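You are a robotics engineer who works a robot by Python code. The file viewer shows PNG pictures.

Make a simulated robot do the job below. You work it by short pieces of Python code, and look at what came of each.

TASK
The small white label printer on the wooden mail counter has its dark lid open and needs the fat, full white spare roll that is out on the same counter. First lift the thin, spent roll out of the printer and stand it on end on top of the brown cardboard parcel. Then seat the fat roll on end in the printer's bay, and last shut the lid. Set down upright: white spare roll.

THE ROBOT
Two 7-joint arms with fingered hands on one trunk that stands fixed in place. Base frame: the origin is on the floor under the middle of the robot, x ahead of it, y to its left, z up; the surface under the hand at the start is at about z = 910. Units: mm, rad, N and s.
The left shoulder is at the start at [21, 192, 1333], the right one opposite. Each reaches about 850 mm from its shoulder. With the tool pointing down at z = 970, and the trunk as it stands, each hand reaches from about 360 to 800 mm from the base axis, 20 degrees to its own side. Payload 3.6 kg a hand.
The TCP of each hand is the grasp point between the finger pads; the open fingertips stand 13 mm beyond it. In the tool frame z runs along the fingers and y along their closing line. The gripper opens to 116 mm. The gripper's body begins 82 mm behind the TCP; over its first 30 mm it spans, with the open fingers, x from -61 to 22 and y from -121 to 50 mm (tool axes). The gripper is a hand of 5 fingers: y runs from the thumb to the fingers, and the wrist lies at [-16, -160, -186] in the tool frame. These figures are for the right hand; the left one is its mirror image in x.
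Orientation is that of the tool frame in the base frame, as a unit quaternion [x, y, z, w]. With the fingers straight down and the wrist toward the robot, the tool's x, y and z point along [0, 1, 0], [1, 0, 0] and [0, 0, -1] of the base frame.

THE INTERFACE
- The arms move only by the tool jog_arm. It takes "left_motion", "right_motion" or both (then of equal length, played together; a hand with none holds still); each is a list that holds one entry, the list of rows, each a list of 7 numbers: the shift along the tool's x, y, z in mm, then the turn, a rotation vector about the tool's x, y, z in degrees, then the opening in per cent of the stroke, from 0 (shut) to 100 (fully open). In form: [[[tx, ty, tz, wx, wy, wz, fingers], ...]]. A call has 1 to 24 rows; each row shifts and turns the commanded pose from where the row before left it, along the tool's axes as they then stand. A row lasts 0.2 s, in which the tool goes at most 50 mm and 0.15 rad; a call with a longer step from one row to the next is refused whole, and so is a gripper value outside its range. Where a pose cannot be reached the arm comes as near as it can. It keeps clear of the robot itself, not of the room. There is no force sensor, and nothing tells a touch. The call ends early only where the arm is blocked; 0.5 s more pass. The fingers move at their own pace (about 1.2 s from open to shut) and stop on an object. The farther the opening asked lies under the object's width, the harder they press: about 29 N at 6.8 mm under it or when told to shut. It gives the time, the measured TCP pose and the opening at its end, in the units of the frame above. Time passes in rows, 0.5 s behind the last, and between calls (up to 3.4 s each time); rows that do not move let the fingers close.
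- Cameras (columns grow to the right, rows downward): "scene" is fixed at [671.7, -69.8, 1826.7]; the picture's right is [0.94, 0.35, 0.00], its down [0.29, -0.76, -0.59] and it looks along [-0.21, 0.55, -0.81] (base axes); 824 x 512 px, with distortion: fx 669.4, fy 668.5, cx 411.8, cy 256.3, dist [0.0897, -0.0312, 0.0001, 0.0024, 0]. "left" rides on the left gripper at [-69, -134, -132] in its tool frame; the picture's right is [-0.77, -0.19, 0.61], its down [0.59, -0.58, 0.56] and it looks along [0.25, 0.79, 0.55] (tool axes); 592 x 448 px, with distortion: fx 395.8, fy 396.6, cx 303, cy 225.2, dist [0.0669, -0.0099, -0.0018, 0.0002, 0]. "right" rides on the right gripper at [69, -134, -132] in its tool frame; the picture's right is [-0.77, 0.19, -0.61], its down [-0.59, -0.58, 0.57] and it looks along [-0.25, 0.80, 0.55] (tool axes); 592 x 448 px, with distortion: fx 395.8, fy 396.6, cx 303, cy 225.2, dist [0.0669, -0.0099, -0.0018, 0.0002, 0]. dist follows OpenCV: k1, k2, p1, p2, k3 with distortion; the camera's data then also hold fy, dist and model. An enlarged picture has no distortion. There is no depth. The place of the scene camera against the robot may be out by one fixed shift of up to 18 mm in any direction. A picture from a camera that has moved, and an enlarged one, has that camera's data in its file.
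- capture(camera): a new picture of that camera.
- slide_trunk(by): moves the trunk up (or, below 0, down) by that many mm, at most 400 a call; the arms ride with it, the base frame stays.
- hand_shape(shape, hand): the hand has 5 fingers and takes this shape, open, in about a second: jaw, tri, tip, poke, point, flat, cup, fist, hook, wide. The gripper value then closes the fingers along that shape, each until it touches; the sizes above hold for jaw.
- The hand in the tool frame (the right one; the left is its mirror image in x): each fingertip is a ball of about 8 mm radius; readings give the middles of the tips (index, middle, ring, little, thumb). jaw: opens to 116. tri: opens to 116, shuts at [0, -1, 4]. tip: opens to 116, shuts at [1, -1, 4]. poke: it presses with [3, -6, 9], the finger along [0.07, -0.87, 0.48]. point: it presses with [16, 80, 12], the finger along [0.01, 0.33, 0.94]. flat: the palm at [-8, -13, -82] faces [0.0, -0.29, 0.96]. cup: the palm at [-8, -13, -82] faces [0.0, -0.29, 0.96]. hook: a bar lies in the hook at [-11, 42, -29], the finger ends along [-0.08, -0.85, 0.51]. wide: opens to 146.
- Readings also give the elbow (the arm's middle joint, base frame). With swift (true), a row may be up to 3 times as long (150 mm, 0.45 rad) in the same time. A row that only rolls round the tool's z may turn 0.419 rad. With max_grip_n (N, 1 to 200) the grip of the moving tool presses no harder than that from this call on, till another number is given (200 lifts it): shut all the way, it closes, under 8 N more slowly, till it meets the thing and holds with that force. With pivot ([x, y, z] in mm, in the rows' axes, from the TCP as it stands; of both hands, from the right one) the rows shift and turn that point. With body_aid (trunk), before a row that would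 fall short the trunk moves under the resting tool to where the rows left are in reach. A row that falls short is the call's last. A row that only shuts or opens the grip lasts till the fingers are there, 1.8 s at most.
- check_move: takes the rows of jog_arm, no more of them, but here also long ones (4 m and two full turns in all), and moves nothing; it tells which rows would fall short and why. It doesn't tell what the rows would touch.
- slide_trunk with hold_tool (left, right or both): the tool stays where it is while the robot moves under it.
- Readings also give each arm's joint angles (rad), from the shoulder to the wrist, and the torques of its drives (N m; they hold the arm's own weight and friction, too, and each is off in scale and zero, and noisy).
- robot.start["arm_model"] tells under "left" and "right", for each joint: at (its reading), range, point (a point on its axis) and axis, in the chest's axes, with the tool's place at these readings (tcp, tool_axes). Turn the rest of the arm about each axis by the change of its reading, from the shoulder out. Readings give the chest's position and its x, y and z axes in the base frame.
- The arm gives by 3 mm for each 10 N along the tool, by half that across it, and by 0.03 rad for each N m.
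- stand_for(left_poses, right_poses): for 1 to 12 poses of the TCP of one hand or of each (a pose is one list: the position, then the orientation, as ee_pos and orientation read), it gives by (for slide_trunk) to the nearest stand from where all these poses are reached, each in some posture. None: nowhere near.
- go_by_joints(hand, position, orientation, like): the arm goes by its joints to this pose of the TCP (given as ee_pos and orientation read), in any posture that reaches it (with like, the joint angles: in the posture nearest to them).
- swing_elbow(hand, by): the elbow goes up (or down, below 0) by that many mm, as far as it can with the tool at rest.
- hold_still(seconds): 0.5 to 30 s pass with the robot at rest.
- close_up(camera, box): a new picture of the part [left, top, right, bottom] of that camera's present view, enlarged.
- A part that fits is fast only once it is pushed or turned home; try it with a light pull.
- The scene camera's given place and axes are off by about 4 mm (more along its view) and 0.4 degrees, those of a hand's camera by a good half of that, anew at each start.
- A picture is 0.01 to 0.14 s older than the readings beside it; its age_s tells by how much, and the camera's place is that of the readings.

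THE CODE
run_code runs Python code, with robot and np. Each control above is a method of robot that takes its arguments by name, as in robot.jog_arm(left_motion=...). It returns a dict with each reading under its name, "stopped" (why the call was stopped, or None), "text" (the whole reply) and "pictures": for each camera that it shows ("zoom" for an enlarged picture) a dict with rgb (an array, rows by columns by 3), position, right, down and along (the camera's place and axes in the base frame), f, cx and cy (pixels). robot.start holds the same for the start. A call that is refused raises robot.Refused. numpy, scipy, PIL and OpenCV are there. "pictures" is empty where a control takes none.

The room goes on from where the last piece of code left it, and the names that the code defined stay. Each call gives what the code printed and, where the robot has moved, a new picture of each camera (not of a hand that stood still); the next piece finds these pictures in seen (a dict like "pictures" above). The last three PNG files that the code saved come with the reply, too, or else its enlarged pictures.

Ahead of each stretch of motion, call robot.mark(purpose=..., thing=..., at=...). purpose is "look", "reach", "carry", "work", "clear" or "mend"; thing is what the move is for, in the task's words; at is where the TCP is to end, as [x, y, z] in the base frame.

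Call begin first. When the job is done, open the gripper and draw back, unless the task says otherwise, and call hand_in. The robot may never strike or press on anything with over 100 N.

Request:
begin()

```text
The code runs in /workdir/runs/start0.
t: 0.0
left_ee_pos: [328.2, 378.9, 1336.2]
left_orientation: [0.707, 0.707, 0.0, -0.001]
left_opening: 115.8
left_shape: jaw
left_fingertips: [[-9.4, 66.5, 5.4], [10.2, 66.3, 5.4], [27.7, 65.6, -0.9], [44.0, 66.2, -20.7], [-0.3, -68.0, 3.6]]
left_joint angles: [-0.286, 1.473, 1.204, 2.299, 1.632, -1.614, 0.583]
left_joint torques: [3.59, 11.8, 4.78, -1.48, -0.52, 1.08, -0.17]
left_elbow: [4.0, 504.4, 1333.0]
right_ee_pos: [498.1, 28.6, 1297.0]
right_orientation: [0.707, 0.707, -0.002, 0.003]
right_opening: 115.8
right_shape: jaw
right_fingertips: [[9.3, 66.8, 5.0], [-9.9, 66.0, 5.2], [-27.5, 66.5, 0.1], [-44.0, 66.1, -20.2], [-0.5, -67.0, 4.4]]
right_joint angles: [1.628, 0.777, -0.986, 2.056, -2.126, 1.778, -1.653]
right_joint torques: [15.8, 4.91, 7.04, -1.09, -1.51, -0.18, -0.1]
right_elbow: [336.3, -292.4, 1413.7]
trunk travel left (down, up): [-525.0, 237.0]
chest position: [9.5, 23.1, 1335.4]
chest axes: [[0.9997, -0.0004, -0.0247], [0.0, 0.9999, -0.017], [0.0248, 0.017, 0.9995]]
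at 0 s; pictures: scene, right, left
```

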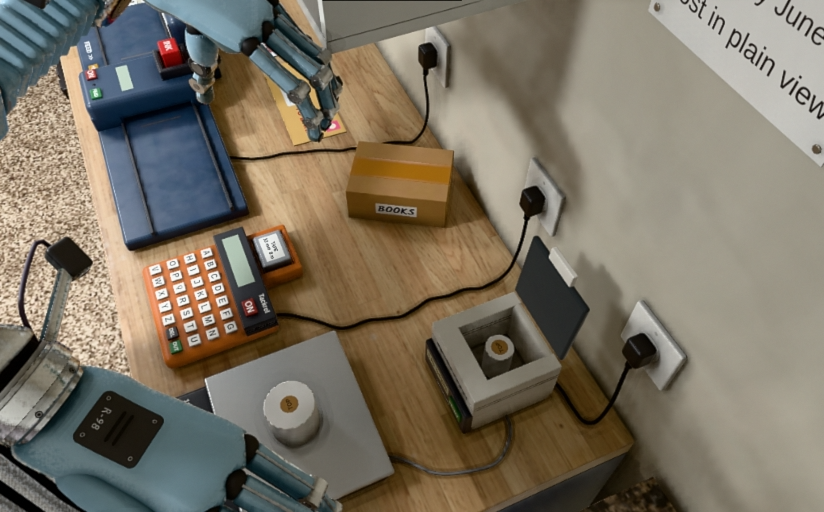

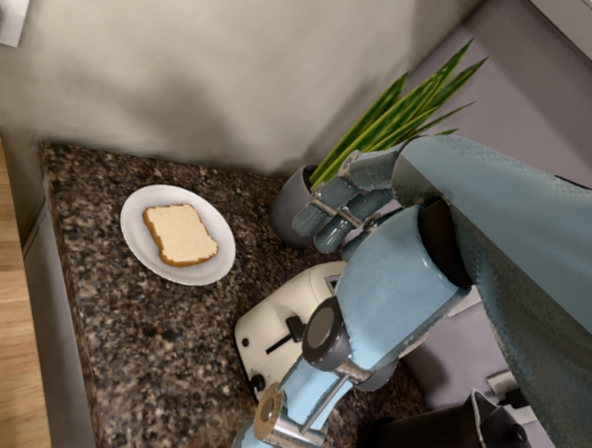

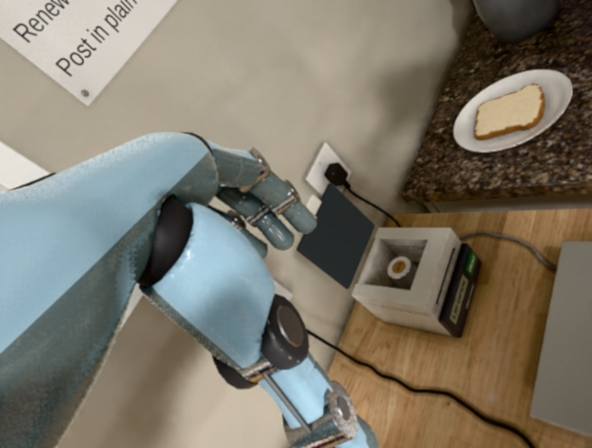

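```python
import numpy as np, cv2
from PIL import Image
S=robot.start
print(S.keys())
for k,p in S['pictures'].items():
    print(k,{a:(b if a!='rgb' else b.shape) for a,b in p.items()})
print(S['arm_model'])
z1=robot.close_up(camera='scene',box=[400,220,620,440])
print({a:(b if a!='rgb' else b.shape) for a,b in z1['pictures']['zoom'].items()})
z2=robot.close_up(camera='scene',box=[190,320,410,512])
z3=robot.close_up(camera='left',box=[280,160,500,350])
```

```text
dict_keys(['stopped', 'text', 't', 'left_ee_pos', 'left_orientation', 'left_opening', 'left_shape', 'left_fingertips', 'left_joint angles', 'left_joint torques', 'left_elbow', 'right_ee_pos', 'right_orientation', 'right_opening', 'right_shape', 'right_fingertips', 'right_joint angles', 'right_joint torques', 'right_elbow', 'trunk travel left (down, up)', 'chest position', 'chest axes', 'pictures', 'arm_model'])
scene {'position': array([ 671.7,  -69.8, 1826.7]), 'right': array([0.9352, 0.354 , 0.    ]), 'down': array([ 0.2862, -0.7562, -0.5885]), 'along': array([-0.2083,  0.5503, -0.8085]), 'f': 669.4, 'cx': 411.8, 'cy': 256.3, 'fy': 668.5, 'dist': array([ 0.0897, -0.0312,  0.0001,  0.0024,  0.    ]), 'model': 'radial', 'age_s': 0.07, 'rgb': (512, 824, 3)}
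right {'position': array([ 365.1,   98.7, 1427.5]), 'right': array([ 0.1857, -0.7648,  0.6169]), 'down': array([-0.5749, -0.5937, -0.563 ]), 'along': array([ 0.7969, -0.2502, -0.5499]), 'f': 395.8, 'cx': 303.0, 'cy': 225.2, 'fy': 396.6, 'dist': array([ 0.0669, -0.0099, -0.0018,  0.0002,  0.    ]), 'model': 'radial', 'age_s': 0.025, 'rgb': (448, 592, 3)}
left {'position': array([ 194.8,  309.3, 1467. ]), 'right': array([-0.1855, -0.7688, -0.612 ]), 'down': array([-0.579 ,  0.5887, -0.5641]), 'along': array([ 0.7939,  0.2497, -0.5544]), 'f': 395.8, 'cx': 303.0, 'cy': 225.2, 'fy': 396.6, 'dist': array([ 0.0669, -0.0099, -0.0018,  0.0002,  0.    ]), 'model': 'radial', 'age_s': 0.038, 'rgb': (448, 592, 3)}
{'left': {'at': [-0.28658, 1.47306, 1.20358, 2.29773, 1.63206, -1.61495, 0.58311], 'range': [[-1.15192, 2.96706], [-0.40143, 2.56563], [-2.56563, 2.56563], [0.03491, 2.51327], [-2.86234, 2.86234], [-2.00713, 2.00713], [-3.00197, 3.00197]], 'point': [[16.7, 102.0, 0.0], [10.9, 169.7, 2.0], [0.7, 262.6, -4.2], [-6.2, 482.6, 4.8], [49.8, 453.9, 78.1], [149.8, 342.1, 204.1], [191.5, 343.4, 168.3]], 'axis': [[0.0011, -0.9502, -0.3117], [0.9599, 0.0885, -0.2661], [0.1097, -0.9918, 0.0659], [0.8032, 0.0494, -0.5937], [-0.5104, 0.5709, -0.6431], [-0.3558, -0.821, -0.4465], [-0.7596, -0.0243, 0.6499]], 'slides': [False, False, False, False, False, False, False], 'tcp': [314.5, 332.6, 21.4], 'tool_axes': [[-0.0028, 0.9994, 0.0341], [0.9997, 0.0019, 0.025], [0.025, 0.0342, -0.9991]]}, 'right': {'at': [1.62909, 0.7758, -0.98524, 2.05582, -2.12599, 1.77884, -1.65318], 'range': [[-1.15192, 2.96706], [-0.40143, 2.56563], [-2.56563, 2.56563], [0.03491, 2.51327], [-2.86234, 2.86234], [-2.00713, 2.00713], [-3.00197, 3.00197]], 'point': [[16.8, -147.2, -4.2], [36.8, -209.2, 15.1], [119.8, -249.0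, 32.0], [323.7, -316.4, 81.3], [341.6, -226.2, 111.1], [320.8, -36.4, 154.4], [362.7, -35.4, 118.9]], 'axis': [[-0.0003, -0.9602, 0.2793], [0.0608, -0.2788, -0.9584], [0.8871, -0.4251, 0.1799], [-0.3035, -0.2436, 0.9212], [-0.106, 0.9694, 0.2214], [-0.6446, 0.1025, -0.7576], [0.7627, 0.018, -0.6465]], 'slides': [False, False, False, False, False, False, False], 'tcp': [486.3, -15.1, -26.6], 'tool_axes': [[-0.0006, 0.9996, 0.0272], [0.9996, -0.0002, 0.0297], [0.0297, 0.0272, -0.9992]]}}
{'position': array([ 671.7,  -69.8, 1826.7]), 'right': array([0.9352, 0.354 , 0.    ]), 'down': array([ 0.2862, -0.7562, -0.5885]), 'along': array([-0.2083,  0.5503, -0.8085]), 'f': 1561.2, 'cx': 185.5, 'cy': 84.7, 'age_s': 0.07, 'rgb': (511, 824, 3)}
at 0 s; pictures: 002_zoom.png, 003_zoom.png, 004_zoom.png
```

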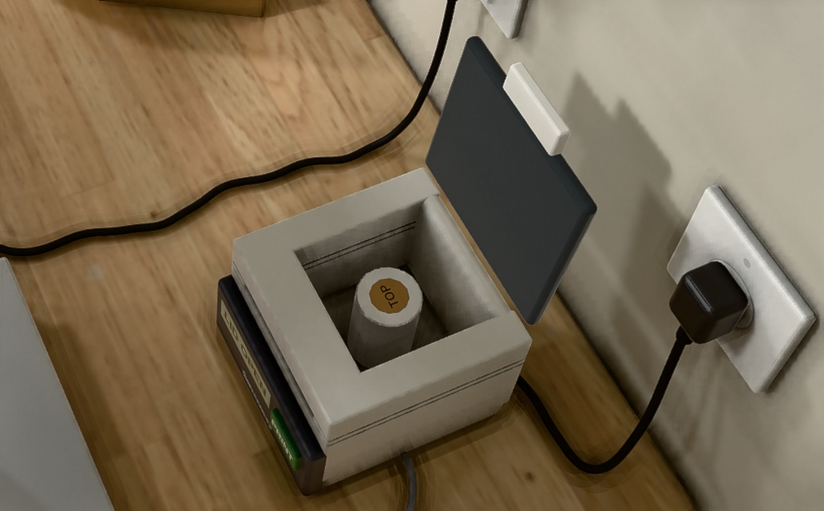

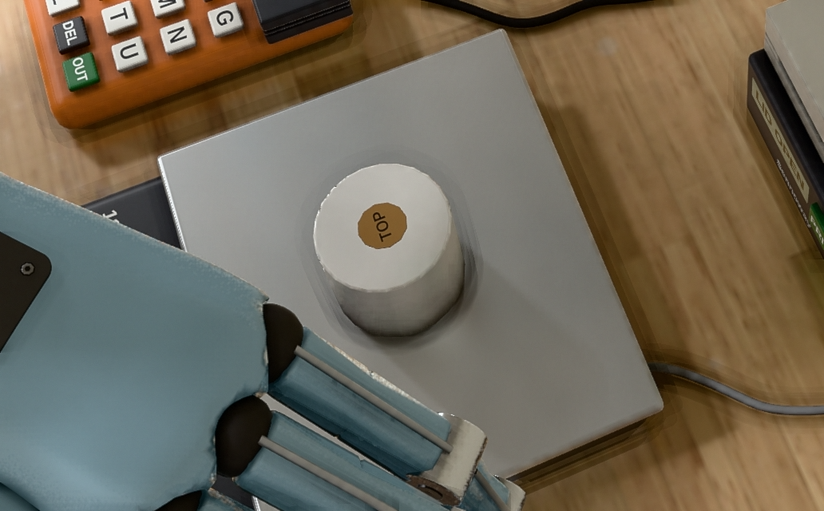

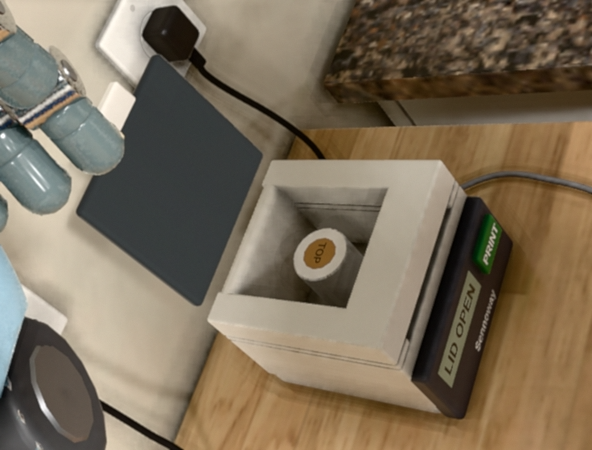

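```python
from scipy.spatial.transform import Rotation as Rot
def ray(p,uv):
    uv=np.array(uv,float)
    if 'dist' in p and p['dist'] is not None:
        K=np.array([[p['f'],0,p['cx']],[0,p.get('fy',p['f']),p['cy']],[0,0,1]])
        n=cv2.undistortPoints(uv.reshape(1,1,2),K,np.array(p['dist'],float)).ravel()
    else:
        n=np.array([(uv[0]-p['cx'])/p['f'],(uv[1]-p['cy'])/p.get('fy',p['f'])])
    d=n[0]*np.array(p['right'])+n[1]*np.array(p['down'])+np.array(p['along'])
    return np.array(p['position'],float),d/np.linalg.norm(d)
def onz(p,uv,z):
    o,d=ray(p,uv); return o+d*(z-o[2])/d[2]
def tri(*obs):
    A=np.zeros((3,3));b=np.zeros(3);rs=[]
    for p,uv in obs:
        o,d=ray(p,uv);M=np.eye(3)-np.outer(d,d);A+=M;b+=M@o;rs.append((o,M))
    X=np.linalg.solve(A,b)
    return X,[float(np.linalg.norm(M@(X-o))) for o,M in rs]
def proj(p,X):
    X=np.atleast_2d(np.array(X,float))-np.array(p['position'])
    c=np.stack([X@np.array(p['right']),X@np.array(p['down']),X@np.array(p['along'])],1)
    K=np.array([[p['f'],0,p['cx']],[0,p.get('fy',p['f']),p['cy']],[0,0,1]])
    d=np.array(p['dist'],float) if 'dist' in p and p['dist'] is not None else np.zeros(5)
    return cv2.projectPoints(c,np.zeros(3),np.zeros(3),K,d)[0].reshape(-1,2)
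def zoom(cam,box):
    return robot.close_up(camera=cam,box=box)['pictures']['zoom']
np.set_printoptions(precision=1,suppress=True)
ZS1=zoom('scene',[415,285,575,435])
ZL1=zoom('left',[345,210,485,345])
ZS2=zoom('scene',[330,120,470,240])
```

```text
at 0 s; pictures: 005_zoom.png, 006_zoom.png, 007_zoom.png
```

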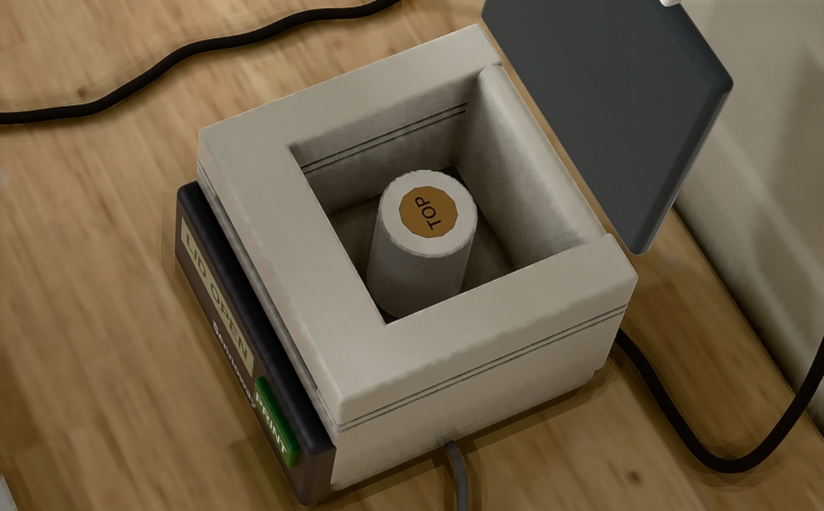

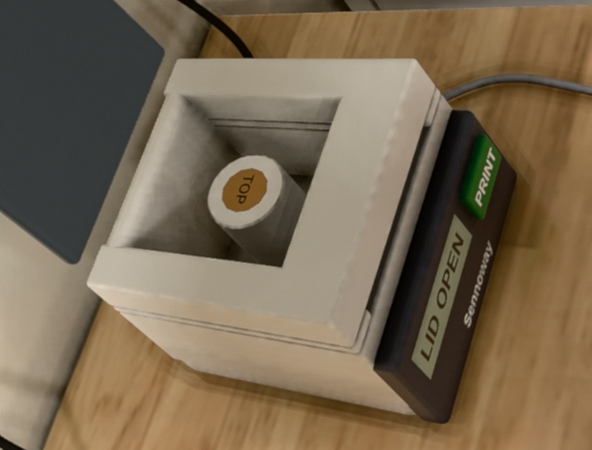

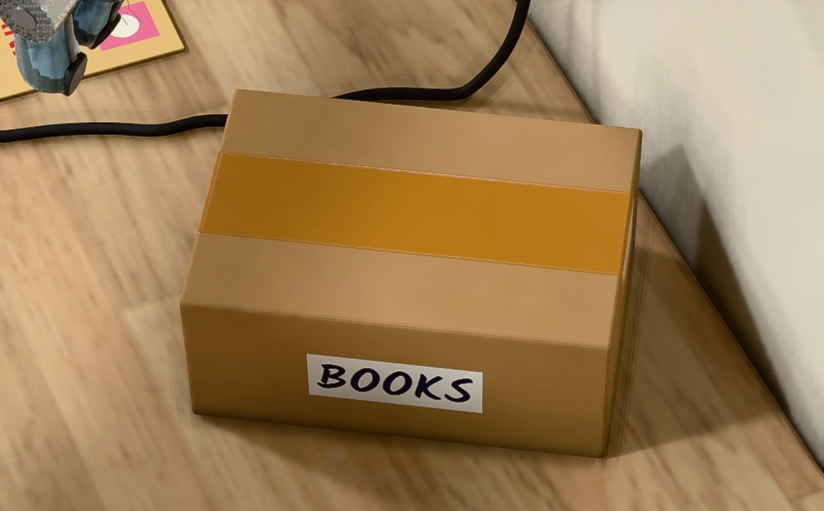

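```python
pts={'inFL':((290,146),(282,267)),'inFR':((386,324),(340,97)),'roll':((428,212),(244,190)),
'oFR':((343,403),(414,60)),'oBR':((634,272),(178,60)),'oBL':((478,25),(88,285)),'oFL':((200,130),(334,332)),
'inBL':((500,64),(103,245)),'inBR':((612,234),(166,93))}
for k,(a,b) in pts.items():
    print(k,*tri((ZS1,a),(ZL1,b)))
ZS3=zoom('scene',[500,225,610,370])
ZL3=zoom('left',[285,170,395,300])
ZS4=zoom('scene',[235,360,355,460])
```

```text
inFL [ 565.2  391.  1008.1] [3.68320441078109, 3.68320441078123]
inFR [ 625.4  329.4 1008.8] [2.760922653081922, 2.7609226530818374]
roll [626.  390.8 993.1] [3.0129916777771073, 3.0129916777770727]
oFR [ 619.7  293.7 1007.1] [2.0689768116915497, 2.068976811691604]
oBR [ 710.3  385.1 1008.2] [3.3840449481029626, 3.3840449481033534]
oBL [ 621.3  476.9 1005.2] [3.7962537511053247, 3.7962537511054237]
oFL [ 527.2  386.7 1004.2] [4.220187454674866, 4.220187454674713]
inBL [ 635.5  461.2 1006.5] [3.177093863210978, 3.1770938632109273]
inBR [ 698.2  399.4 1005.9] [3.70600544167847, 3.7060054416785353]
at 0 s; pictures: 008_zoom.png, 009_zoom.png, 010_zoom.png
```

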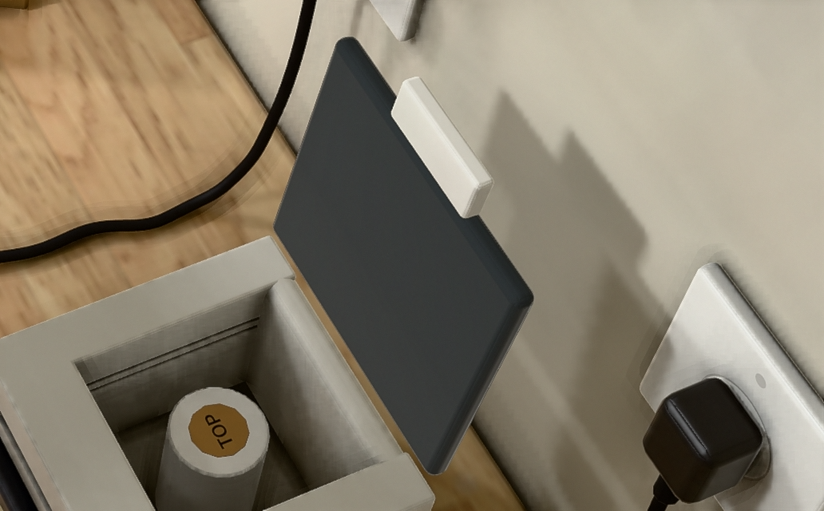

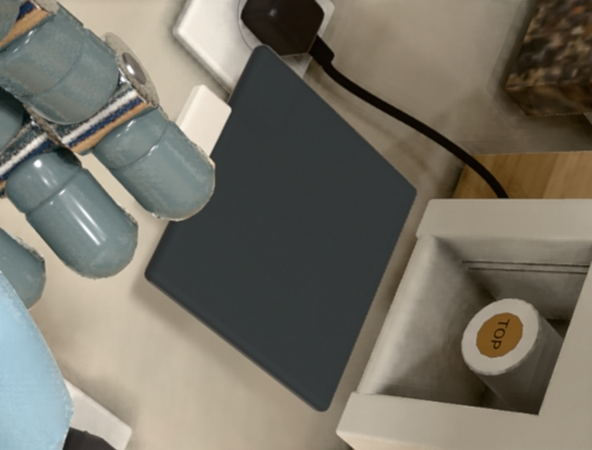

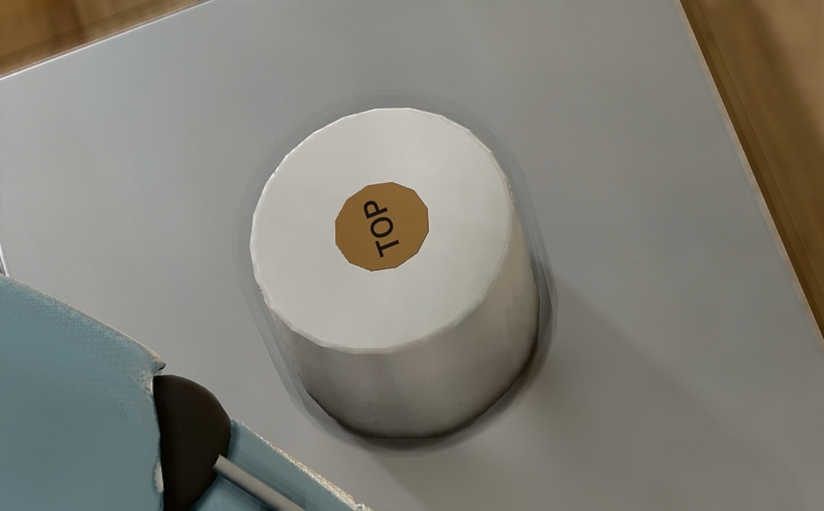

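```python
from PIL import ImageDraw
def pose(r,h):
    return np.array(r[h+'_ee_pos'],float),Rot.from_quat(r[h+'_orientation']).as_matrix()
def tips(r,h):
    p,R=pose(r,h); return p+np.array(r[h+'_fingertips'])@R.T
def overlay(p,X,name,rad=None,scale=1):
    im=Image.fromarray(p['rgb']).convert('RGB')
    if scale!=1: im=im.resize((im.width*scale,im.height*scale),Image.BICUBIC)
    d=ImageDraw.Draw(im)
    X=np.atleast_2d(X)
    for x,(u,v) in zip(X,proj(p,X)):
        u=(u+.5)*scale-.5;v=(v+.5)*scale-.5
        r=2 if rad is None else scale*rad*p['f']/((x-p['position'])@p['along'])
        d.ellipse([u-r,v-r,u+r,v+r],outline=(255,0,0))
    im.save(name)
ZH=zoom('scene',[180,30,360,150])
overlay(ZH,tips(S,'left'),'a.png',8)
ZHL=zoom('left',[190,130,340,270])
overlay(ZHL,tips(S,'left'),'b.png',8)
ZHR=zoom('scene',[240,440,360,512])
overlay(ZHR,tips(S,'right'),'c.png',8)
print(tips(S,'left'),tips(S,'right'))
```

```text
[[ 394.7  369.5 1330.7]
 [ 394.5  389.1 1330.7]
 [ 393.8  406.6 1337. ]
 [ 394.4  422.9 1356.9]
 [ 260.2  378.6 1332.7]] [[ 564.9   37.9 1292. ]
 [ 564.1   18.7 1292. ]
 [ 564.6    1.1 1297.2]
 [ 564.2  -15.3 1317.6]
 [ 431.1   28.1 1292.5]]
at 0 s; pictures: a.png, b.png, c.png
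```

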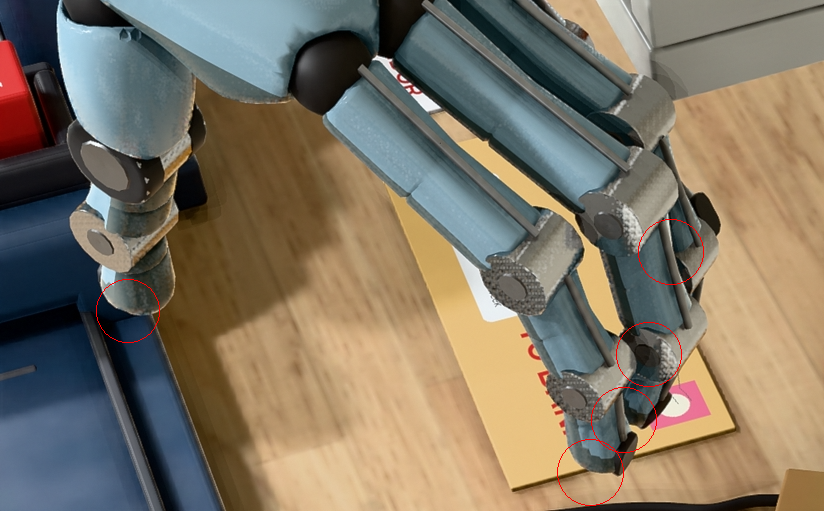

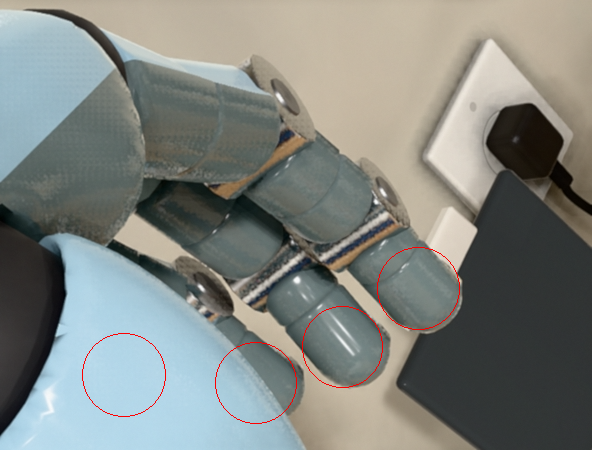

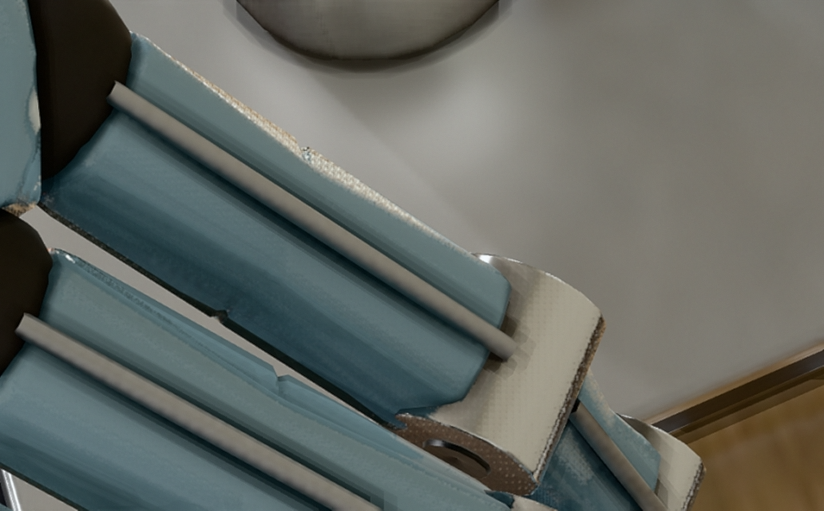

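```python
from scipy.optimize import least_squares
def adj(p,x):
    q=dict(p); R=Rot.from_rotvec(np.radians(x[3:6])).as_matrix()
    q['position']=np.array(p['position'])+x[:3]
    for k in('right','down','along'): q[k]=R@np.array(p[k])
    return q
corr=[((ZS1,a),(ZL1,b)) for k,(a,b) in pts.items() if k in('inFL','inFR','roll','inBL','inBR','oFR')]
corr+=[((ZS3,(219,430)),(ZL3,(500,334))),((ZS3,(78,362)),(ZL3,(540,414)))]
tl=tips(S,'left')
known=[(ZH,(138,283),tl[4]),(ZH,(598,441),tl[0])]
def res(x):
    r=[]
    for (p,a),(q,b) in corr:
        o1,d1=ray(adj(p,x),a);o2,d2=ray(q,b);n=np.cross(d1,d2);n/=np.linalg.norm(n)
        r.append((o1-o2)@n/2.0)
    for p,uv,X in known:
        o,d=ray(adj(p,x),uv);r+=list(np.cross(X-o,d)/1.2)
    r+=list(x[:3]/10)+list(x[3:]/0.25)
    return r
xs=least_squares(res,np.zeros(6)).x;print(xs,np.round(xs[3:],2))
for k,(a,b) in pts.items():
    print(k,*tri((adj(ZS1,xs),a),(ZL1,b)))
lid={'topL':((346,40),(147,272)),'topR':((530,300),(260,46)),'botL':((276,228),(324,409)),'botR':((434,472),(415,190)),'tabR':((482,183),(198,87))}
for k,(a,b) in lid.items():
    print(k,*tri((adj(ZS3,xs),a),(ZL3,b)))
print('counter corner',tri((adj(S['pictures']['scene'],xs),(634,441)),(S['pictures']['left'],(397,213))))
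```

```text
[ 0.8 -5.8 -3.6 -0.  -0.   0.1] [-0.  -0.   0.1]
inFL [ 566.5  388.8 1003.5] [0.342402720030517, 0.34240272003058353]
inFR [ 627.1  326.9 1004.4] [0.4463635036080619, 0.44636350360811305]
roll [627.5 388.5 988.8] [0.3091321797550148, 0.3091321797551189]
oFR [ 621.6  291.  1002.6] [1.0519700116865536, 1.0519700116864799]
oBR [ 711.9  382.7 1004.3] [0.08863679720480248, 0.08863679720476808]
oBL [ 622.5  474.9 1001.2] [0.33274847773210287, 0.33274847773221583]
oFL [528.5 384.5 999.3] [0.8950993412093714, 0.8950993412094429]
inBL [ 636.6  459.1 1002.5] [0.2617438877789388, 0.26174388777893937]
inBR [ 699.8  397.1 1001.9] [0.38621491531395646, 0.3862149153139579]
topL [ 633.3  479.5 1134.5] [0.05522090520219225, 0.055220905202375756]
topR [ 720.3  394.2 1132.7] [0.07062070069468997, 0.07062070069446018]
botL [ 624.6  470.4 1016.8] [0.3160623454473229, 0.3160623454474304]
botR [ 710.4  384.6 1017.1] [0.1305543416941922, 0.13055434169410796]
tabR [ 693.7  421.7 1152.4] [0.4191633717074833, 0.41916337170734735]
counter corner (array([835.5, 355.7, 902.5]), [5.972022117268895, 5.972022117268665])
at 0 s; pictures: none, as the robot has not moved
```

```python
yaw=np.radians(44.5);U=np.array([np.cos(yaw),np.sin(yaw),0]);W=np.array([-np.sin(yaw),np.cos(yaw),0]);Z=np.array([0,0,1.])
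C=np.array([627.5,388.5,0])
def pf(X): X=np.array(X)-C; return np.array([X@U,X@W,X[2]])
A1=adj(ZS1,xs)
def zfor(p,uv,xy):
    o,d=ray(p,uv); t=((np.array(xy)[:2]-o[:2])@d[:2])/(d[:2]@d[:2]); return o+t*d
print('floor BL corner',zfor(A1,(455,165),C+43.3*U+43.3*W))
for uv in [(378,212),(477,212),(428,170),(428,256)]:
    X=onz(A1,uv,989);print(pf(X),np.linalg.norm(X[:2]-C[:2]))
for uv in [(402,212),(458,212),(429,186),(429,238)]:
    X=onz(A1,uv,989);print('core',pf(X),np.linalg.norm(X[:2]-C[:2]))
# printer bottom corner front right
print('bottom', zfor(A1,(333,490),[621.6,291]))
print('bottom L', zfor(ZL1,(178,358),[622.5,474.9]))
A4=adj(ZS4,xs)
for z in (990,1000,1010,1020):
    c=onz(A4,(382,226),z)
    rr=[np.linalg.norm(onz(A4,uv,z)-c) for uv in[(251,240),(512,215),(395,108),(370,352)]]
    cc=[np.linalg.norm(onz(A4,uv,z)-c) for uv in[(335,230),(429,222),(388,182),(377,271)]]
    # bottom edge nearest the camera
    o,d=ray(A4,(400,438)); 
    zs=np.arange(900,z,0.25); dd=[np.linalg.norm((o+d*(zz-o[2])/d[2]-c)[:2]) for zz in zs]
    i=np.argmin(np.abs(np.array(dd)-np.mean(rr))+ (zs>z-30)*100)
    print(z,c,np.array(rr),np.array(cc),'bottom',zs[i])
A2=adj(ZS2,xs)
for zb in(905,910):
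  for top,bot in[((181,303),(193,413)),((609,347),(603,457))]:
    B=onz(A2,bot,zb);print(B,zfor(A2,top,B))
for uv in[(181,303),(609,347),(641,129),(235,90)]: print(onz(A2,uv,975))
for k,(a,b) in lid.items():
    print(k,pf(tri((adj(ZS3,xs),a),(ZL3,b))[0]))
for k,(a,b) in pts.items():
    print(k,pf(tri((A1,a),(ZL1,b))[0]))
ZS5=zoom('scene',[160,310,420,512])
ZL5=zoom('left',[430,180,592,448])
```

```text
floor BL corner [628.6 449.8 926.5]
[-19.1   7.9 989. ] 20.714681877230216
[ 18.   -8.3 989. ] 19.857261155385373
[  8.9  17.1 989. ] 19.237921738632885
[ -9.8 -18.  989. ] 20.527778600725448
core [-10.1   4.  989. ] 10.884967107113868
core [ 10.9  -5.2 989. ] 12.075005496418921
core [  5.7  10.2 989. ] 11.722044693589552
core [ -5.6 -11.  989. ] 12.337142413594782
bottom [623.4 291.2 914.2]
bottom L [623.2 473.2 917.4]
990 [392.  207.6 990. ] [33.5 33.4 33.1 33.8] [12.  12.  12.2 12.3] bottom 929.0
1000 [ 395.4  204.2 1000. ] [33.1 33.  32.7 33.4] [11.9 11.9 12.  12.1] bottom 939.5
1010 [ 398.7  200.8 1010. ] [32.7 32.6 32.3 33. ] [11.7 11.8 11.9 12. ] bottom 950.25
1020 [ 402.1  197.4 1020. ] [32.3 32.2 31.9 32.6] [11.6 11.6 11.7 11.8] bottom 961.0
[300.5 588.9 905. ] [300.9 589.1 973.4]
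[467.1 627.4 905. ] [466.7 627.3 973.9]
[302.5 585.2 910. ] [302.9 585.5 978. ]
[468.3 623.6 910. ] [467.8 623.4 978.6]
[301.6 587.8 975. ]
[467.  626.4 975. ]
[440.5 743.4 975. ]
[274.  704.5 975. ]
topL [  67.9   60.8 1134.5]
topR [  70.2  -61.  1132.7]
botL [  55.3   60.5 1016.8]
botR [  56.4  -60.9 1017.1]
tabR [  70.5  -22.7 1152.4]
inFL [ -43.3   43.  1003.5]
inFR [ -43.5  -43.7 1004.4]
roll [  0.   -0.  988.8]
oFR [ -72.6  -65.4 1002.6]
oBR [  56.2  -63.3 1004.3]
oBL [  57.    65.2 1001.2]
oFL [-73.4  66.5 999.3]
inBL [  56.    43.9 1002.5]
inBR [  57.6  -44.5 1001.9]
at 0 s; pictures: 014_zoom.png, 015_zoom.png
```

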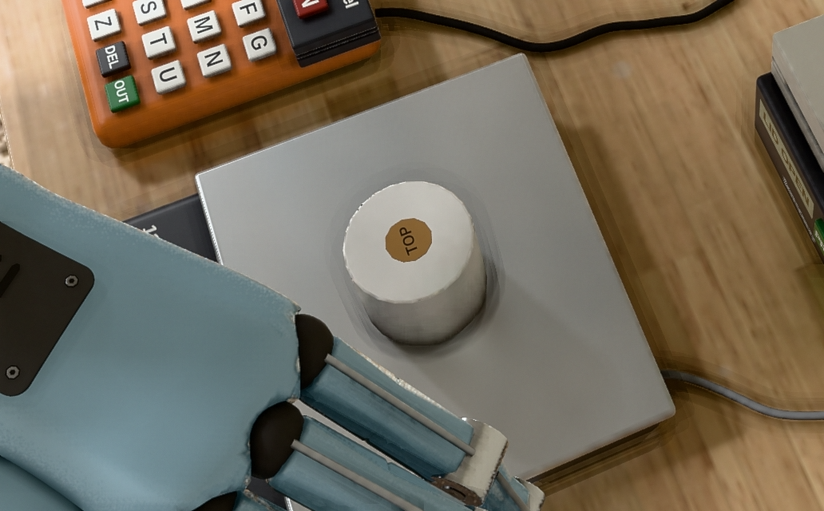

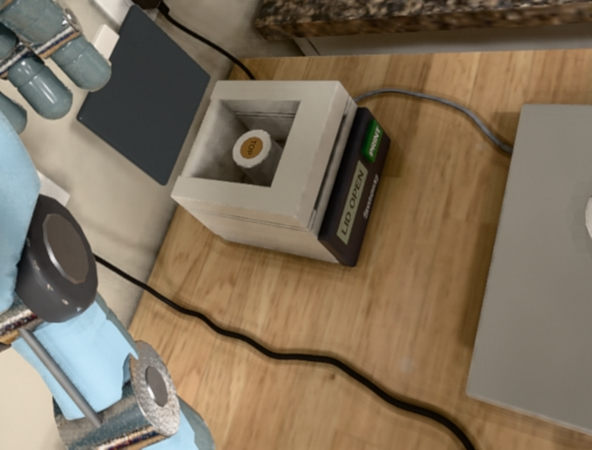

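```python
A5=adj(ZS5,xs)
print(tri((A5,(525,54)),(ZL5,(467,397))))
print(tri((A5,(675,413)),(ZL5,(523,104))))
print(onz(A5,(196,175),945))
print('counter corner',tri((adj(S['pictures']['scene'],xs),(634,441)),(ZL1,(205,16))))
sc=adj(S['pictures']['scene'],xs)
for uv in[(634,441),(376,45),(480,205),(560,503),(128,380),(62,60)]:
    print(uv,onz(sc,uv,910),pf(onz(sc,uv,910)))
def Rdown(yawdeg,pitch=0,roll=0):
    a=np.radians(yawdeg); y=np.array([np.cos(a),np.sin(a),0]); z=np.array([0,0,-1.]); x=np.cross(y,z)
    R=np.stack([x,y,z],1)
    return R@Rot.from_euler('xy',[pitch,roll],degrees=True).as_matrix()
def quat(R): return Rot.from_matrix(R).as_quat().tolist()
for yw in(-45,-20,0,20,45,70,90):
    r=robot.stand_for(left_poses=[[627.5,388.5,978]+quat(Rdown(yw)),[627.5,388.5,1100]+quat(Rdown(yw)),[397,203,990]+quat(Rdown(yw))])
    print(yw,r['text'])
```

```text
(array([385.2, 354.4, 938. ]), [0.4758719314360066, 0.47587193143605167])
(array([548.1, 189.2, 940.4]), [1.407326029110174, 1.4073260291103058])
[248.  215.3 945. ]
counter corner (array([839.6, 366. , 903.6]), [4.419151187755556, 4.419151187755716])
(634, 441) [836.7 358.3 910. ] [ 128.  -168.2  910. ]
(376, 45) [ 162.5 1046.8  910. ] [129.8 795.4 910. ]
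(480, 205) [510.1 694.  910. ] [130.4 300.2 910. ]
(560, 503) [760.9 239.2 910. ] [  -9.5 -200.   910. ]
(128, 380) [127.3 186.8 910. ] [-498.2  206.7  910. ]
(62, 60) [-423.4  758.   910. ] [-490.6 1000.1  910. ]
-45 by: None
-20 by: -100.0
0 by: 0.0
20 by: 0.0
45 by: -100.0
70 by: -200.0
90 by: None
at 0 s; pictures: scene
```

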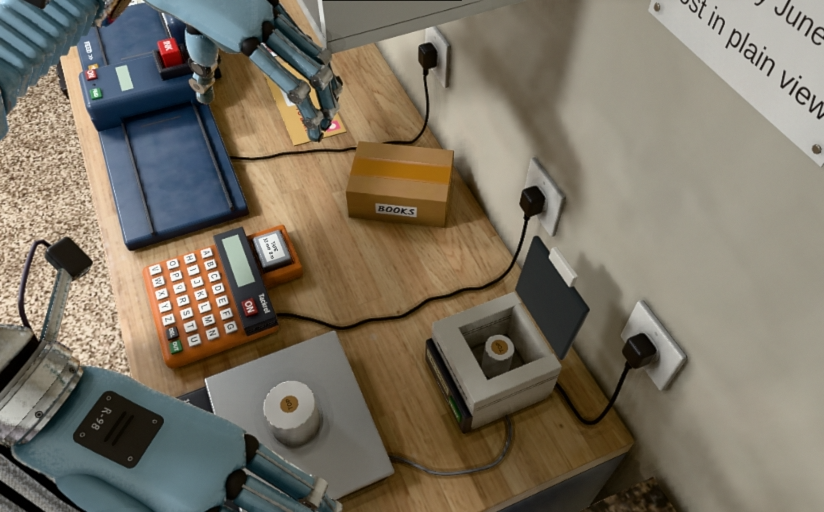

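```python
robot.mark(purpose='reach',thing='thin spent roll',at=[627.5,388.5,984])
r=robot.hand_shape(shape='tip',hand='left');print(r['text'])
ZH2=zoom('scene',[130,0,370,150])
overlay(adj(ZH2,xs),tips(r,'left'),'a.png',8)
```

```text
t: 0.9
left_ee_pos: [326.9, 377.9, 1334.5]
left_orientation: [0.707, 0.708, -0.001, -0.001]
left_opening: 106.6
left_shape: tip
left_fingertips: [[0.1, 65.7, 4.2], [8.9, -20.0, -39.6], [26.6, -26.1, -47.3], [38.3, -27.4, -51.9], [-0.3, -68.0, 3.6]]
left_joint angles: [-0.288, 1.471, 1.201, 2.302, 1.63, -1.614, 0.586]
left_joint torques: [3.14, 12.08, 4.69, -1.64, -0.48, 1.01, -0.23]
left_elbow: [5.5, 504.0, 1327.8]
right_ee_pos: [497.5, 28.5, 1296.4]
right_orientation: [0.707, 0.707, -0.003, 0.004]
right_opening: 115.8
right_shape: jaw
right_fingertips: [[9.3, 66.8, 5.0], [-9.9, 66.0, 5.2], [-27.5, 66.5, 0.1], [-44.0, 66.1, -20.2], [-0.5, -67.0, 4.4]]
right_joint angles: [1.628, 0.78, -0.986, 2.061, -2.126, 1.78, -1.653]
right_joint torques: [15.95, 4.96, 6.98, -1.19, -1.55, -0.12, -0.07]
right_elbow: [336.1, -294.8, 1415.4]
trunk travel left (down, up): [-525.0, 237.0]
chest position: [10.6, 24.5, 1333.4]
chest axes: [[0.9997, -0.0004, -0.0243], [0.0, 0.9998, -0.0176], [0.0243, 0.0176, 0.9995]]
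at 1 s; pictures: scene, a.png
```

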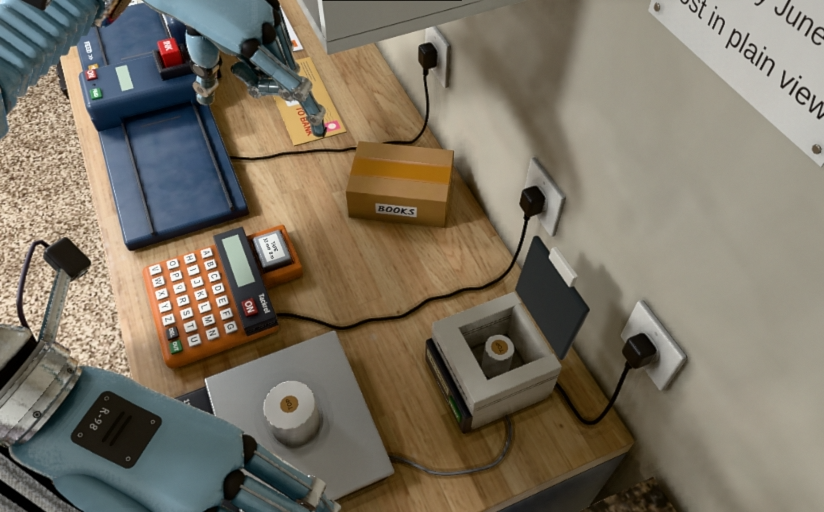

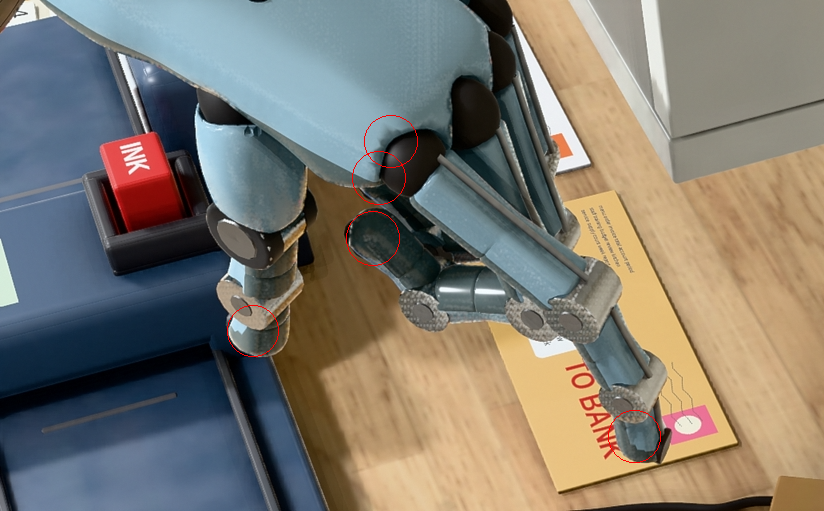

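```python
def ontool(p,uv,r,h,axis,val):
    P,R=pose(r,h);o,d=ray(p,uv);o=R.T@(o-P);d=R.T@d;return o+d*(val-o[axis])/d[axis]
AH=adj(ZH2,xs)
for n,uv,xv in[('iMCP',(415,162),-10),('iPIP',(570,322),-14),('iDIP',(622,402),-11),('itip',(635,435),0),('mPIP',(533,318),0),('mDIP',(422,312),0),('mtip',(373,236),9),('tMCP',(237,238),-12),('tIP',(243,307),-10),('ttip',(256,331),0),('rPIP',(570,228),27),('lPIP',(548,155),44)]:
    print(n,ontool(AH,uv,r,'left',0,xv))
from scipy.interpolate import PchipInterpolator,CubicSpline
from scipy.spatial.transform import Slerp
cmd={'left':pose(r,'left')}
grip={'left':100.}
def rows_from(p,R,poses):
    rows=[]
    for q,Q,g in poses:
        rows.append([*map(float,R.T@(q-p)),*map(float,np.degrees(Rot.from_matrix(R.T@Q).as_rotvec())),float(g)])
        p,R=q,Q
    return rows
def plan(way,start=None,g0=None,step=40,rstep=0.12,n=None,h='left'):
    """way: list of (pos,R,grip%) ; smooth path with eased ends"""
    p0,R0=start if start is not None else cmd[h]
    g0=grip[h] if g0 is None else g0
    P=np.array([p0]+[np.array(w[0],float) for w in way]);Rs=Rot.from_matrix([R0]+[w[1] for w in way]);G=np.array([g0]+[w[2] for w in way],float)
    seg=np.maximum(np.linalg.norm(np.diff(P,axis=0),axis=1)/step,(Rs[:-1].inv()*Rs[1:]).magnitude()/rstep)+1e-3
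    s=np.r_[0,np.cumsum(seg)]
    f=PchipInterpolator(s,P) if len(P)>2 else (lambda t:P[0]+(P[1]-P[0])*t/s[-1])
    sl=Slerp(s,Rs)
    N=n or max(2,int(np.ceil(s[-1]))+2)
    while True:
        w=np.ones(N)
        if N>=5: w[0]=w[-1]=0.4;w[1]=w[-2]=0.8
        elif N>=3: w[0]=w[-1]=0.6
        t=np.clip(np.cumsum(w)/w.sum()*s[-1],0,s[-1])
        poses=[(np.array(f(tt)),sl(tt).as_matrix(),np.interp(tt,s,G)) for tt in t]
        rows=rows_from(p0,R0,poses);a=np.array(rows)
        if np.linalg.norm(a[:,:3],axis=1).max()<49 and np.linalg.norm(a[:,3:6],axis=1).max()<8.4: return rows,poses
        N+=1
last={}
def run(rows,poses,h='left',**kw):
    global cur
    for i in range(0,len(rows),24):
        cur=robot.jog_arm(**{h+'_motion':[rows[i:i+24]]},**kw)
        if cur['stopped']: break
    cmd[h]=(poses[-1][0],poses[-1][1]);grip[h]=poses[-1][2]
    p,R=pose(cur,h)
    print('stopped',cur['stopped'],'| pos',p,'err',p-cmd[h][0],'roterr',np.degrees(Rot.from_matrix(cmd[h][1].T@R).as_rotvec()),'open',cur[h+'_opening'])
    print('tips',cur[h+'_fingertips'],'\nq',cur[h+'_joint angles'],'tau',cur[h+'_joint torques'],'elbow',cur[h+'_elbow'],'chest',cur['chest position'])
    if cur['stopped']: print(cur['text'])
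    return cur
R0=Rdown(-0.5)
rows,poses=plan([([590,385,1130],R0,60),([622,386,1050],R0,55),([627.5,388.5,982],R0,55)])
print(len(rows));print(robot.check_move(left_motion=[rows])['text'])
```

```text
iMCP [-10.   15.4 -89.9]
iPIP [-14.   58.9 -49.9]
iDIP [-11.   70.1 -20.7]
itip [ 0.  66.1  3.5]
mPIP [  0.   37.3 -33.6]
mDIP [  0.   -1.7 -24. ]
mtip [  9.  -19.8 -40.5]
tMCP [-12.  -52.4 -46.1]
tIP [-10.  -60.2 -16.1]
ttip [ -0.  -67.1   3.6]
rPIP [ 27.   38.  -46.5]
lPIP [ 44.   23.8 -56.8]
15
left hand would fall short: row 11, 12, 13, 14, 15 (row 11: joint 1, 2 at its end (1 is at the shoulder); short by 6.0 mm and 0.0 rad; another posture of the arm reaches the last pose; with body_aid the robot looks for a place from which the rows are in reach)
left fingertips at the last pose, as now bent (base frame): [[694.0, 387.0, 980.0], [608.0, 396.0, 1024.0], [602.0, 413.0, 1030.0], [599.0, 424.0, 1039.0], [562.0, 388.0, 980.0]]
at 1 s; pictures: scene
```

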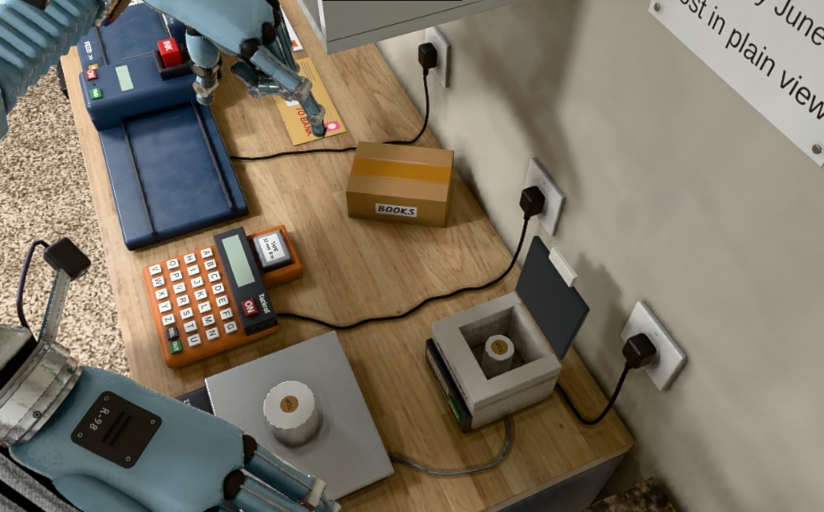

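```python
np.set_printoptions(precision=2,suppress=True,linewidth=160)
AM=S['arm_model']
def fk(q,h='left',chest=None,full=False):
    m=AM[h];R=np.eye(3);t=np.zeros(3);J=[]
    for qi,a0,pt,ax in zip(q,m['at'],m['point'],m['axis']):
        pt=np.array(pt);ax=np.array(ax)/np.linalg.norm(ax);J.append((R@pt+t,R@ax))
        Ri=Rot.from_rotvec(ax*(qi-a0)).as_matrix();t=R@(pt-Ri@pt)+t;R=R@Ri
    p=R@np.array(m['tcp'])+t;Q=R@np.array(m['tool_axes']).T
    cp,cR=chest if chest is not None else CH
    if full: return cp+cR@p,cR@Q,[(cp+cR@a,cR@b) for a,b in J]
    return cp+cR@p,cR@Q
def chest_of(r): return np.array(r['chest position']),np.array(r['chest axes']).T
CH=chest_of(r)
print(fk(r['left_joint angles']),r['left_ee_pos'])
def ik(p,R,q0,h='left',chest=None,w=0.3):
    lim=np.array(AM[h]['range'])
    def f(q):
        a,B=fk(q,h,chest);return np.r_[a-p,200*Rot.from_matrix(R.T@B).as_rotvec(),w*(q-q0)]
    s=least_squares(f,np.clip(q0,lim[:,0]+1e-3,lim[:,1]-1e-3),bounds=(lim[:,0],lim[:,1]),max_nfev=60)
    return s.x,np.linalg.norm(s.fun[:6])
rng=np.random.default_rng(0);lim=np.array(AM['left']['range'])
def survey(p,R,n=25,chest=None,h='left'):
    out=[]
    for i in range(n):
        q,e=ik(np.array(p,float),R,rng.uniform(lim[:,0],lim[:,1]),h=h,chest=chest,w=0.05)
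        if e<1: out.append((np.minimum(q-lim[:,0],lim[:,1]-q).min(),q,fk(q,h,chest,True)[2][3][0]))
    out.sort(key=lambda a:-a[2][2])
    for m,q,el in out: print('  m%.2f'%m,q,el.round())
print('printer');survey([627.5,388.5,982],R0)
print('hover');survey([615,385,1080],R0)
```

```text
(array([ 325.41,  356.86, 1339.58]), array([[-0.  ,  1.  , -0.  ],
       [ 1.  ,  0.  ,  0.02],
       [ 0.02, -0.  , -1.  ]])) [326.9, 377.9, 1334.5]
printer
  m0.26 [ 1.52  1.15 -2.31  1.34 -0.37 -0.17  2.62] [ 269.  409. 1379.]
  m0.49 [ 1.39  1.21 -2.08  1.35  0.21 -0.16  1.9 ] [ 253.  426. 1361.]
  m0.00 [ 1.38  1.22 -2.04  1.35 -2.86  0.16 -1.33] [ 251.  428. 1359.]
  m0.00 [1.63 0.28 2.57 1.34 2.43 0.91 1.21] [ 361.  200. 1341.]
  m0.00 [ 1.63  0.28  2.57  1.34 -0.71 -0.91 -1.93] [ 361.  200. 1341.]
  m0.82 [ 1.2   1.26 -1.74  1.35  0.73 -0.23  1.21] [ 233.  442. 1334.]
  m0.46 [ 1.19  1.26 -1.73  1.35 -2.4   0.23 -1.95] [ 232.  443. 1333.]
  m0.47 [ 1.19  1.26 -1.72  1.35 -2.39  0.23 -1.96] [ 232.  443. 1333.]
  m1.16 [ 0.84  1.23 -1.14  1.35  0.96 -0.42  0.68] [ 204.  454. 1278.]
  m0.39 [ 1.45  0.08  2.17  1.35 -0.52 -1.09 -1.64] [ 351.  164. 1275.]
  m0.42 [ 0.73  1.19 -0.95  1.35 -2.18  0.5  -2.58] [ 196.  453. 1257.]
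  m0.02 [ 1.2  -0.02  1.74  1.35  2.84  1.21  1.8 ] [ 325.  156. 1205.]
  m1.18 [ 0.5   0.96 -0.39  1.33  0.87 -0.75  0.23] [ 179.  429. 1183.]
  m0.00 [ 0.47  0.87 -0.25  1.33 -2.33  0.82 -3.  ] [ 178.  415. 1162.]
  m0.00 [ 0.47  0.87 -0.25  1.33 -2.33  0.82 -3.  ] [ 178.  415. 1162.]
  m1.01 [ 0.45  0.62  0.1   1.33  0.64 -1.   -0.12] [ 186.  365. 1117.]
  m0.06 [ 0.46  0.54  0.21  1.33 -2.56  1.05  2.94] [ 191.  345. 1107.]
  m0.88 [ 0.48  0.48  0.29  1.33  0.54 -1.09 -0.26] [ 196.  331. 1101.]
  m0.19 [ 0.5   0.41  0.38  1.33 -2.66  1.12  2.81] [ 203.  314. 1096.]
  m0.10 [ 0.54  0.31  0.53  1.34 -2.76  1.17  2.69] [ 215.  286. 1093.]
hover
  m0.00 [ 1.9   1.25 -2.57  1.55  0.03 -0.12  2.29] [ 242.  408. 1462.]
  m0.00 [ 1.9   1.25 -2.57  1.55  0.03 -0.12  2.29] [ 242.  408. 1462.]
  m0.00 [ 1.9   1.25 -2.57  1.55  0.03 -0.12  2.29] [ 242.  408. 1462.]
  m0.00 [ 1.87  1.27 -2.51  1.55 -2.86  0.12 -1.14] [ 237.  414. 1457.]
  m0.00 [ 1.87  1.27 -2.51  1.55 -2.86  0.12 -1.14] [ 237.  414. 1457.]
  m0.14 [ 1.83  1.31 -2.43  1.55  0.54 -0.14  1.7 ] [ 232.  422. 1450.]
  m0.00 [1.9  0.33 2.57 1.55 2.24 0.93 1.22] [ 351.  188. 1430.]
  m0.00 [1.9  0.33 2.57 1.55 2.24 0.93 1.22] [ 351.  188. 1430.]
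  m0.00 [ 1.9   0.33  2.57  1.55 -0.9  -0.93 -1.92] [ 351.  188. 1430.]
  m0.05 [1.87 0.29 2.51 1.55 2.26 0.97 1.26] [ 353.  180. 1420.]
  m0.53 [ 1.59  1.41 -2.03  1.56  1.01 -0.27  1.06] [ 211.  448. 1416.]
  m0.87 [ 1.35  1.45 -1.69  1.57  1.09 -0.39  0.87] [ 199.  461. 1388.]
  m0.95 [ 1.29  1.45 -1.61  1.57  1.1  -0.41  0.83] [ 196.  463. 1380.]
  m0.67 [ 1.25  1.45 -1.55  1.57 -2.04  0.43 -2.34] [ 194.  465. 1375.]
  m0.95 [ 1.12  1.44 -1.36  1.56  1.11 -0.49  0.74] [ 189.  469. 1359.]
  m0.95 [ 1.08  1.44 -1.31  1.56  1.11 -0.51  0.72] [ 188.  470. 1354.]
  m0.97 [ 0.58  1.19 -0.46  1.54  0.99 -0.87  0.4 ] [ 173.  464. 1249.]
  m0.16 [ 1.34 -0.04  1.67  1.57  2.71  1.42  1.86] [ 340.  138. 1246.]
  m0.19 [ 0.54  1.11 -0.34  1.54 -2.2   0.94 -2.81] [ 173.  456. 1228.]
  m0.00 [ 0.66  0.29  0.63  1.55 -2.86  1.49  2.69] [ 246.  273. 1113.]
at 1 s; pictures: none, as the robot has not moved
```

```python
OFF=np.array([1.5,21,-5])
def chest_of(r): return np.array(r['chest position'])+OFF,np.array(r['chest axes']).T
CH=chest_of(r)
def chk(way,**kw):
    rows,poses=plan(way,**kw)
    t=robot.check_move(left_motion=[rows[:24]])['text']
    print(len(rows),t.split('\n')[0]);return rows,poses
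for via in([400,380,1150],[360,380,1130],[450,380,1150],[420,330,1150],[480,370,1180]):
    chk([(via,R0,80),([590,385,1075],R0,60),([622,386,1040],R0,55),([627.5,388.5,982],R0,55)])
q0=np.array(r['left_joint angles'])
for tgt,ql in[([600,380,1075],[0.75,1.3,-0.8,1.55,1.05,-0.7,0.5]),([600,380,1075],[0.55,1.15,-0.4,1.55,1.0,-0.9,0.4])]:
    q1,e=ik(np.array(tgt,float),R0,np.array(ql));print(q1,e)
    for t in np.linspace(0,1,9):
        p,R,J=fk(q0+(q1-q0)*t,full=True);print('  ',p.round(),pf(p).round(),np.degrees(Rot.from_matrix(R0.T@R).as_rotvec()).round(),J[3][0].round())
print('parcel');survey([371,666,1035],Rdown(55),12)
print('fat');survey([395,204,990],Rdown(0),12)
```

```text
15 every row is in reach
16 every row is in reach
15 every row is in reach
15 every row is in reach
14 every row is in reach
[ 0.71  1.35 -0.76  1.68  0.96 -0.75  0.68] 0.0003821389776538388
   [ 327.  378. 1335.] [-222.  203. 1335.] [ 0.  1. -1.] [   6.  528. 1324.]
   [ 372.  380. 1318.] [-188.  174. 1318.] [-1. -5. -1.] [  25.  528. 1313.]
   [ 416.  382. 1296.] [-155.  144. 1296.] [-1. -9. -2.] [  45.  527. 1303.]
   [ 458.  383. 1266.] [-125.  114. 1266.] [ -1. -11.  -3.] [  66.  525. 1295.]
   [ 497.  381. 1232.] [ -98.   86. 1232.] [ -1. -12.  -4.] [  88.  522. 1289.]
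   [ 532.  379. 1194.] [ -75.   60. 1194.] [ -1. -11.  -4.] [ 109.  517. 1286.]
   [ 560.  377. 1153.] [ -56.   39. 1153.] [-0. -9. -4.] [ 130.  511. 1285.]
   [ 583.  377. 1113.] [ -40.   23. 1113.] [-0. -5. -2.] [ 151.  505. 1287.]
   [ 600.  380. 1075.] [ -26.   13. 1075.] [ 0. -0.  0.] [ 170.  497. 1291.]
[ 0.52  1.16 -0.4   1.67  0.89 -0.94  0.49] 0.00023834286549746897
   [ 327.  378. 1335.] [-222.  203. 1335.] [ 0.  1. -1.] [   6.  528. 1324.]
   [ 366.  391. 1320.] [-185.  185. 1320.] [-1. -4. -2.] [  20.  528. 1307.]
   [ 405.  403. 1299.] [-148.  166. 1299.] [-2. -8. -4.] [  36.  527. 1291.]
   [ 444.  412. 1270.] [-114.  145. 1270.] [ -2. -10.  -5.] [  54.  524. 1275.]
   [ 482.  415. 1236.] [ -85.  121. 1236.] [ -2. -11.  -6.] [  74.  519. 1262.]
   [ 517.  413. 1197.] [ -62.   95. 1197.] [ -2. -10.  -6.] [  96.  513. 1251.]
   [ 548.  406. 1156.] [ -44.   68. 1156.] [-1. -8. -5.] [ 119.  505. 1242.]
   [ 576.  394. 1115.] [ -33.   40. 1115.] [-0. -5. -3.] [ 142.  495. 1235.]
   [ 600.  380. 1075.] [ -26.   13. 1075.] [ 0. -0.  0.] [ 166.  484. 1232.]
parcel
  m0.56 [ 1.27  1.93 -2.01  1.82  0.49 -0.69  1.96] [  55.  515. 1418.]
  m0.22 [ 1.1   1.93 -1.83  1.82 -2.64  0.69 -1.18] [  55.  515. 1417.]
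  m0.25 [1.48 0.43 2.21 1.81 2.61 0.97 1.7 ] [ 352.  283. 1311.]
  m0.25 [1.45 0.41 2.19 1.81 2.61 0.99 1.73] [ 352.  280. 1303.]
  m0.61 [ 1.02  0.21  1.75  1.82 -0.4  -1.24 -0.87] [ 306.  263. 1168.]
  m0.60 [ 0.75  0.2   1.48  1.83 -0.29 -1.34 -0.58] [ 254.  278. 1109.]
  m0.58 [ 0.36  0.33  1.08  1.82 -0.06 -1.43 -0.11] [ 153.  332. 1061.]
  m0.58 [ 0.32  0.35  1.03  1.82 -0.03 -1.43 -0.05] [ 140.  340. 1059.]
fat
  m0.02 [ 0.82  1.3  -1.45  2.5   0.05 -1.31  1.73] [ 186.  487. 1277.]
  m0.02 [ 0.58  1.26 -1.17  2.49  0.07 -1.31  1.57] [ 158.  491. 1241.]
  m0.05 [-0.09  0.55 -0.29  2.46  0.08 -1.4   0.58] [  20.  371. 1055.]
  m0.06 [-0.17  0.05 -0.05  2.45  0.02 -1.43  0.04] [  -5.  230. 1015.]
at 1 s; pictures: scene
```

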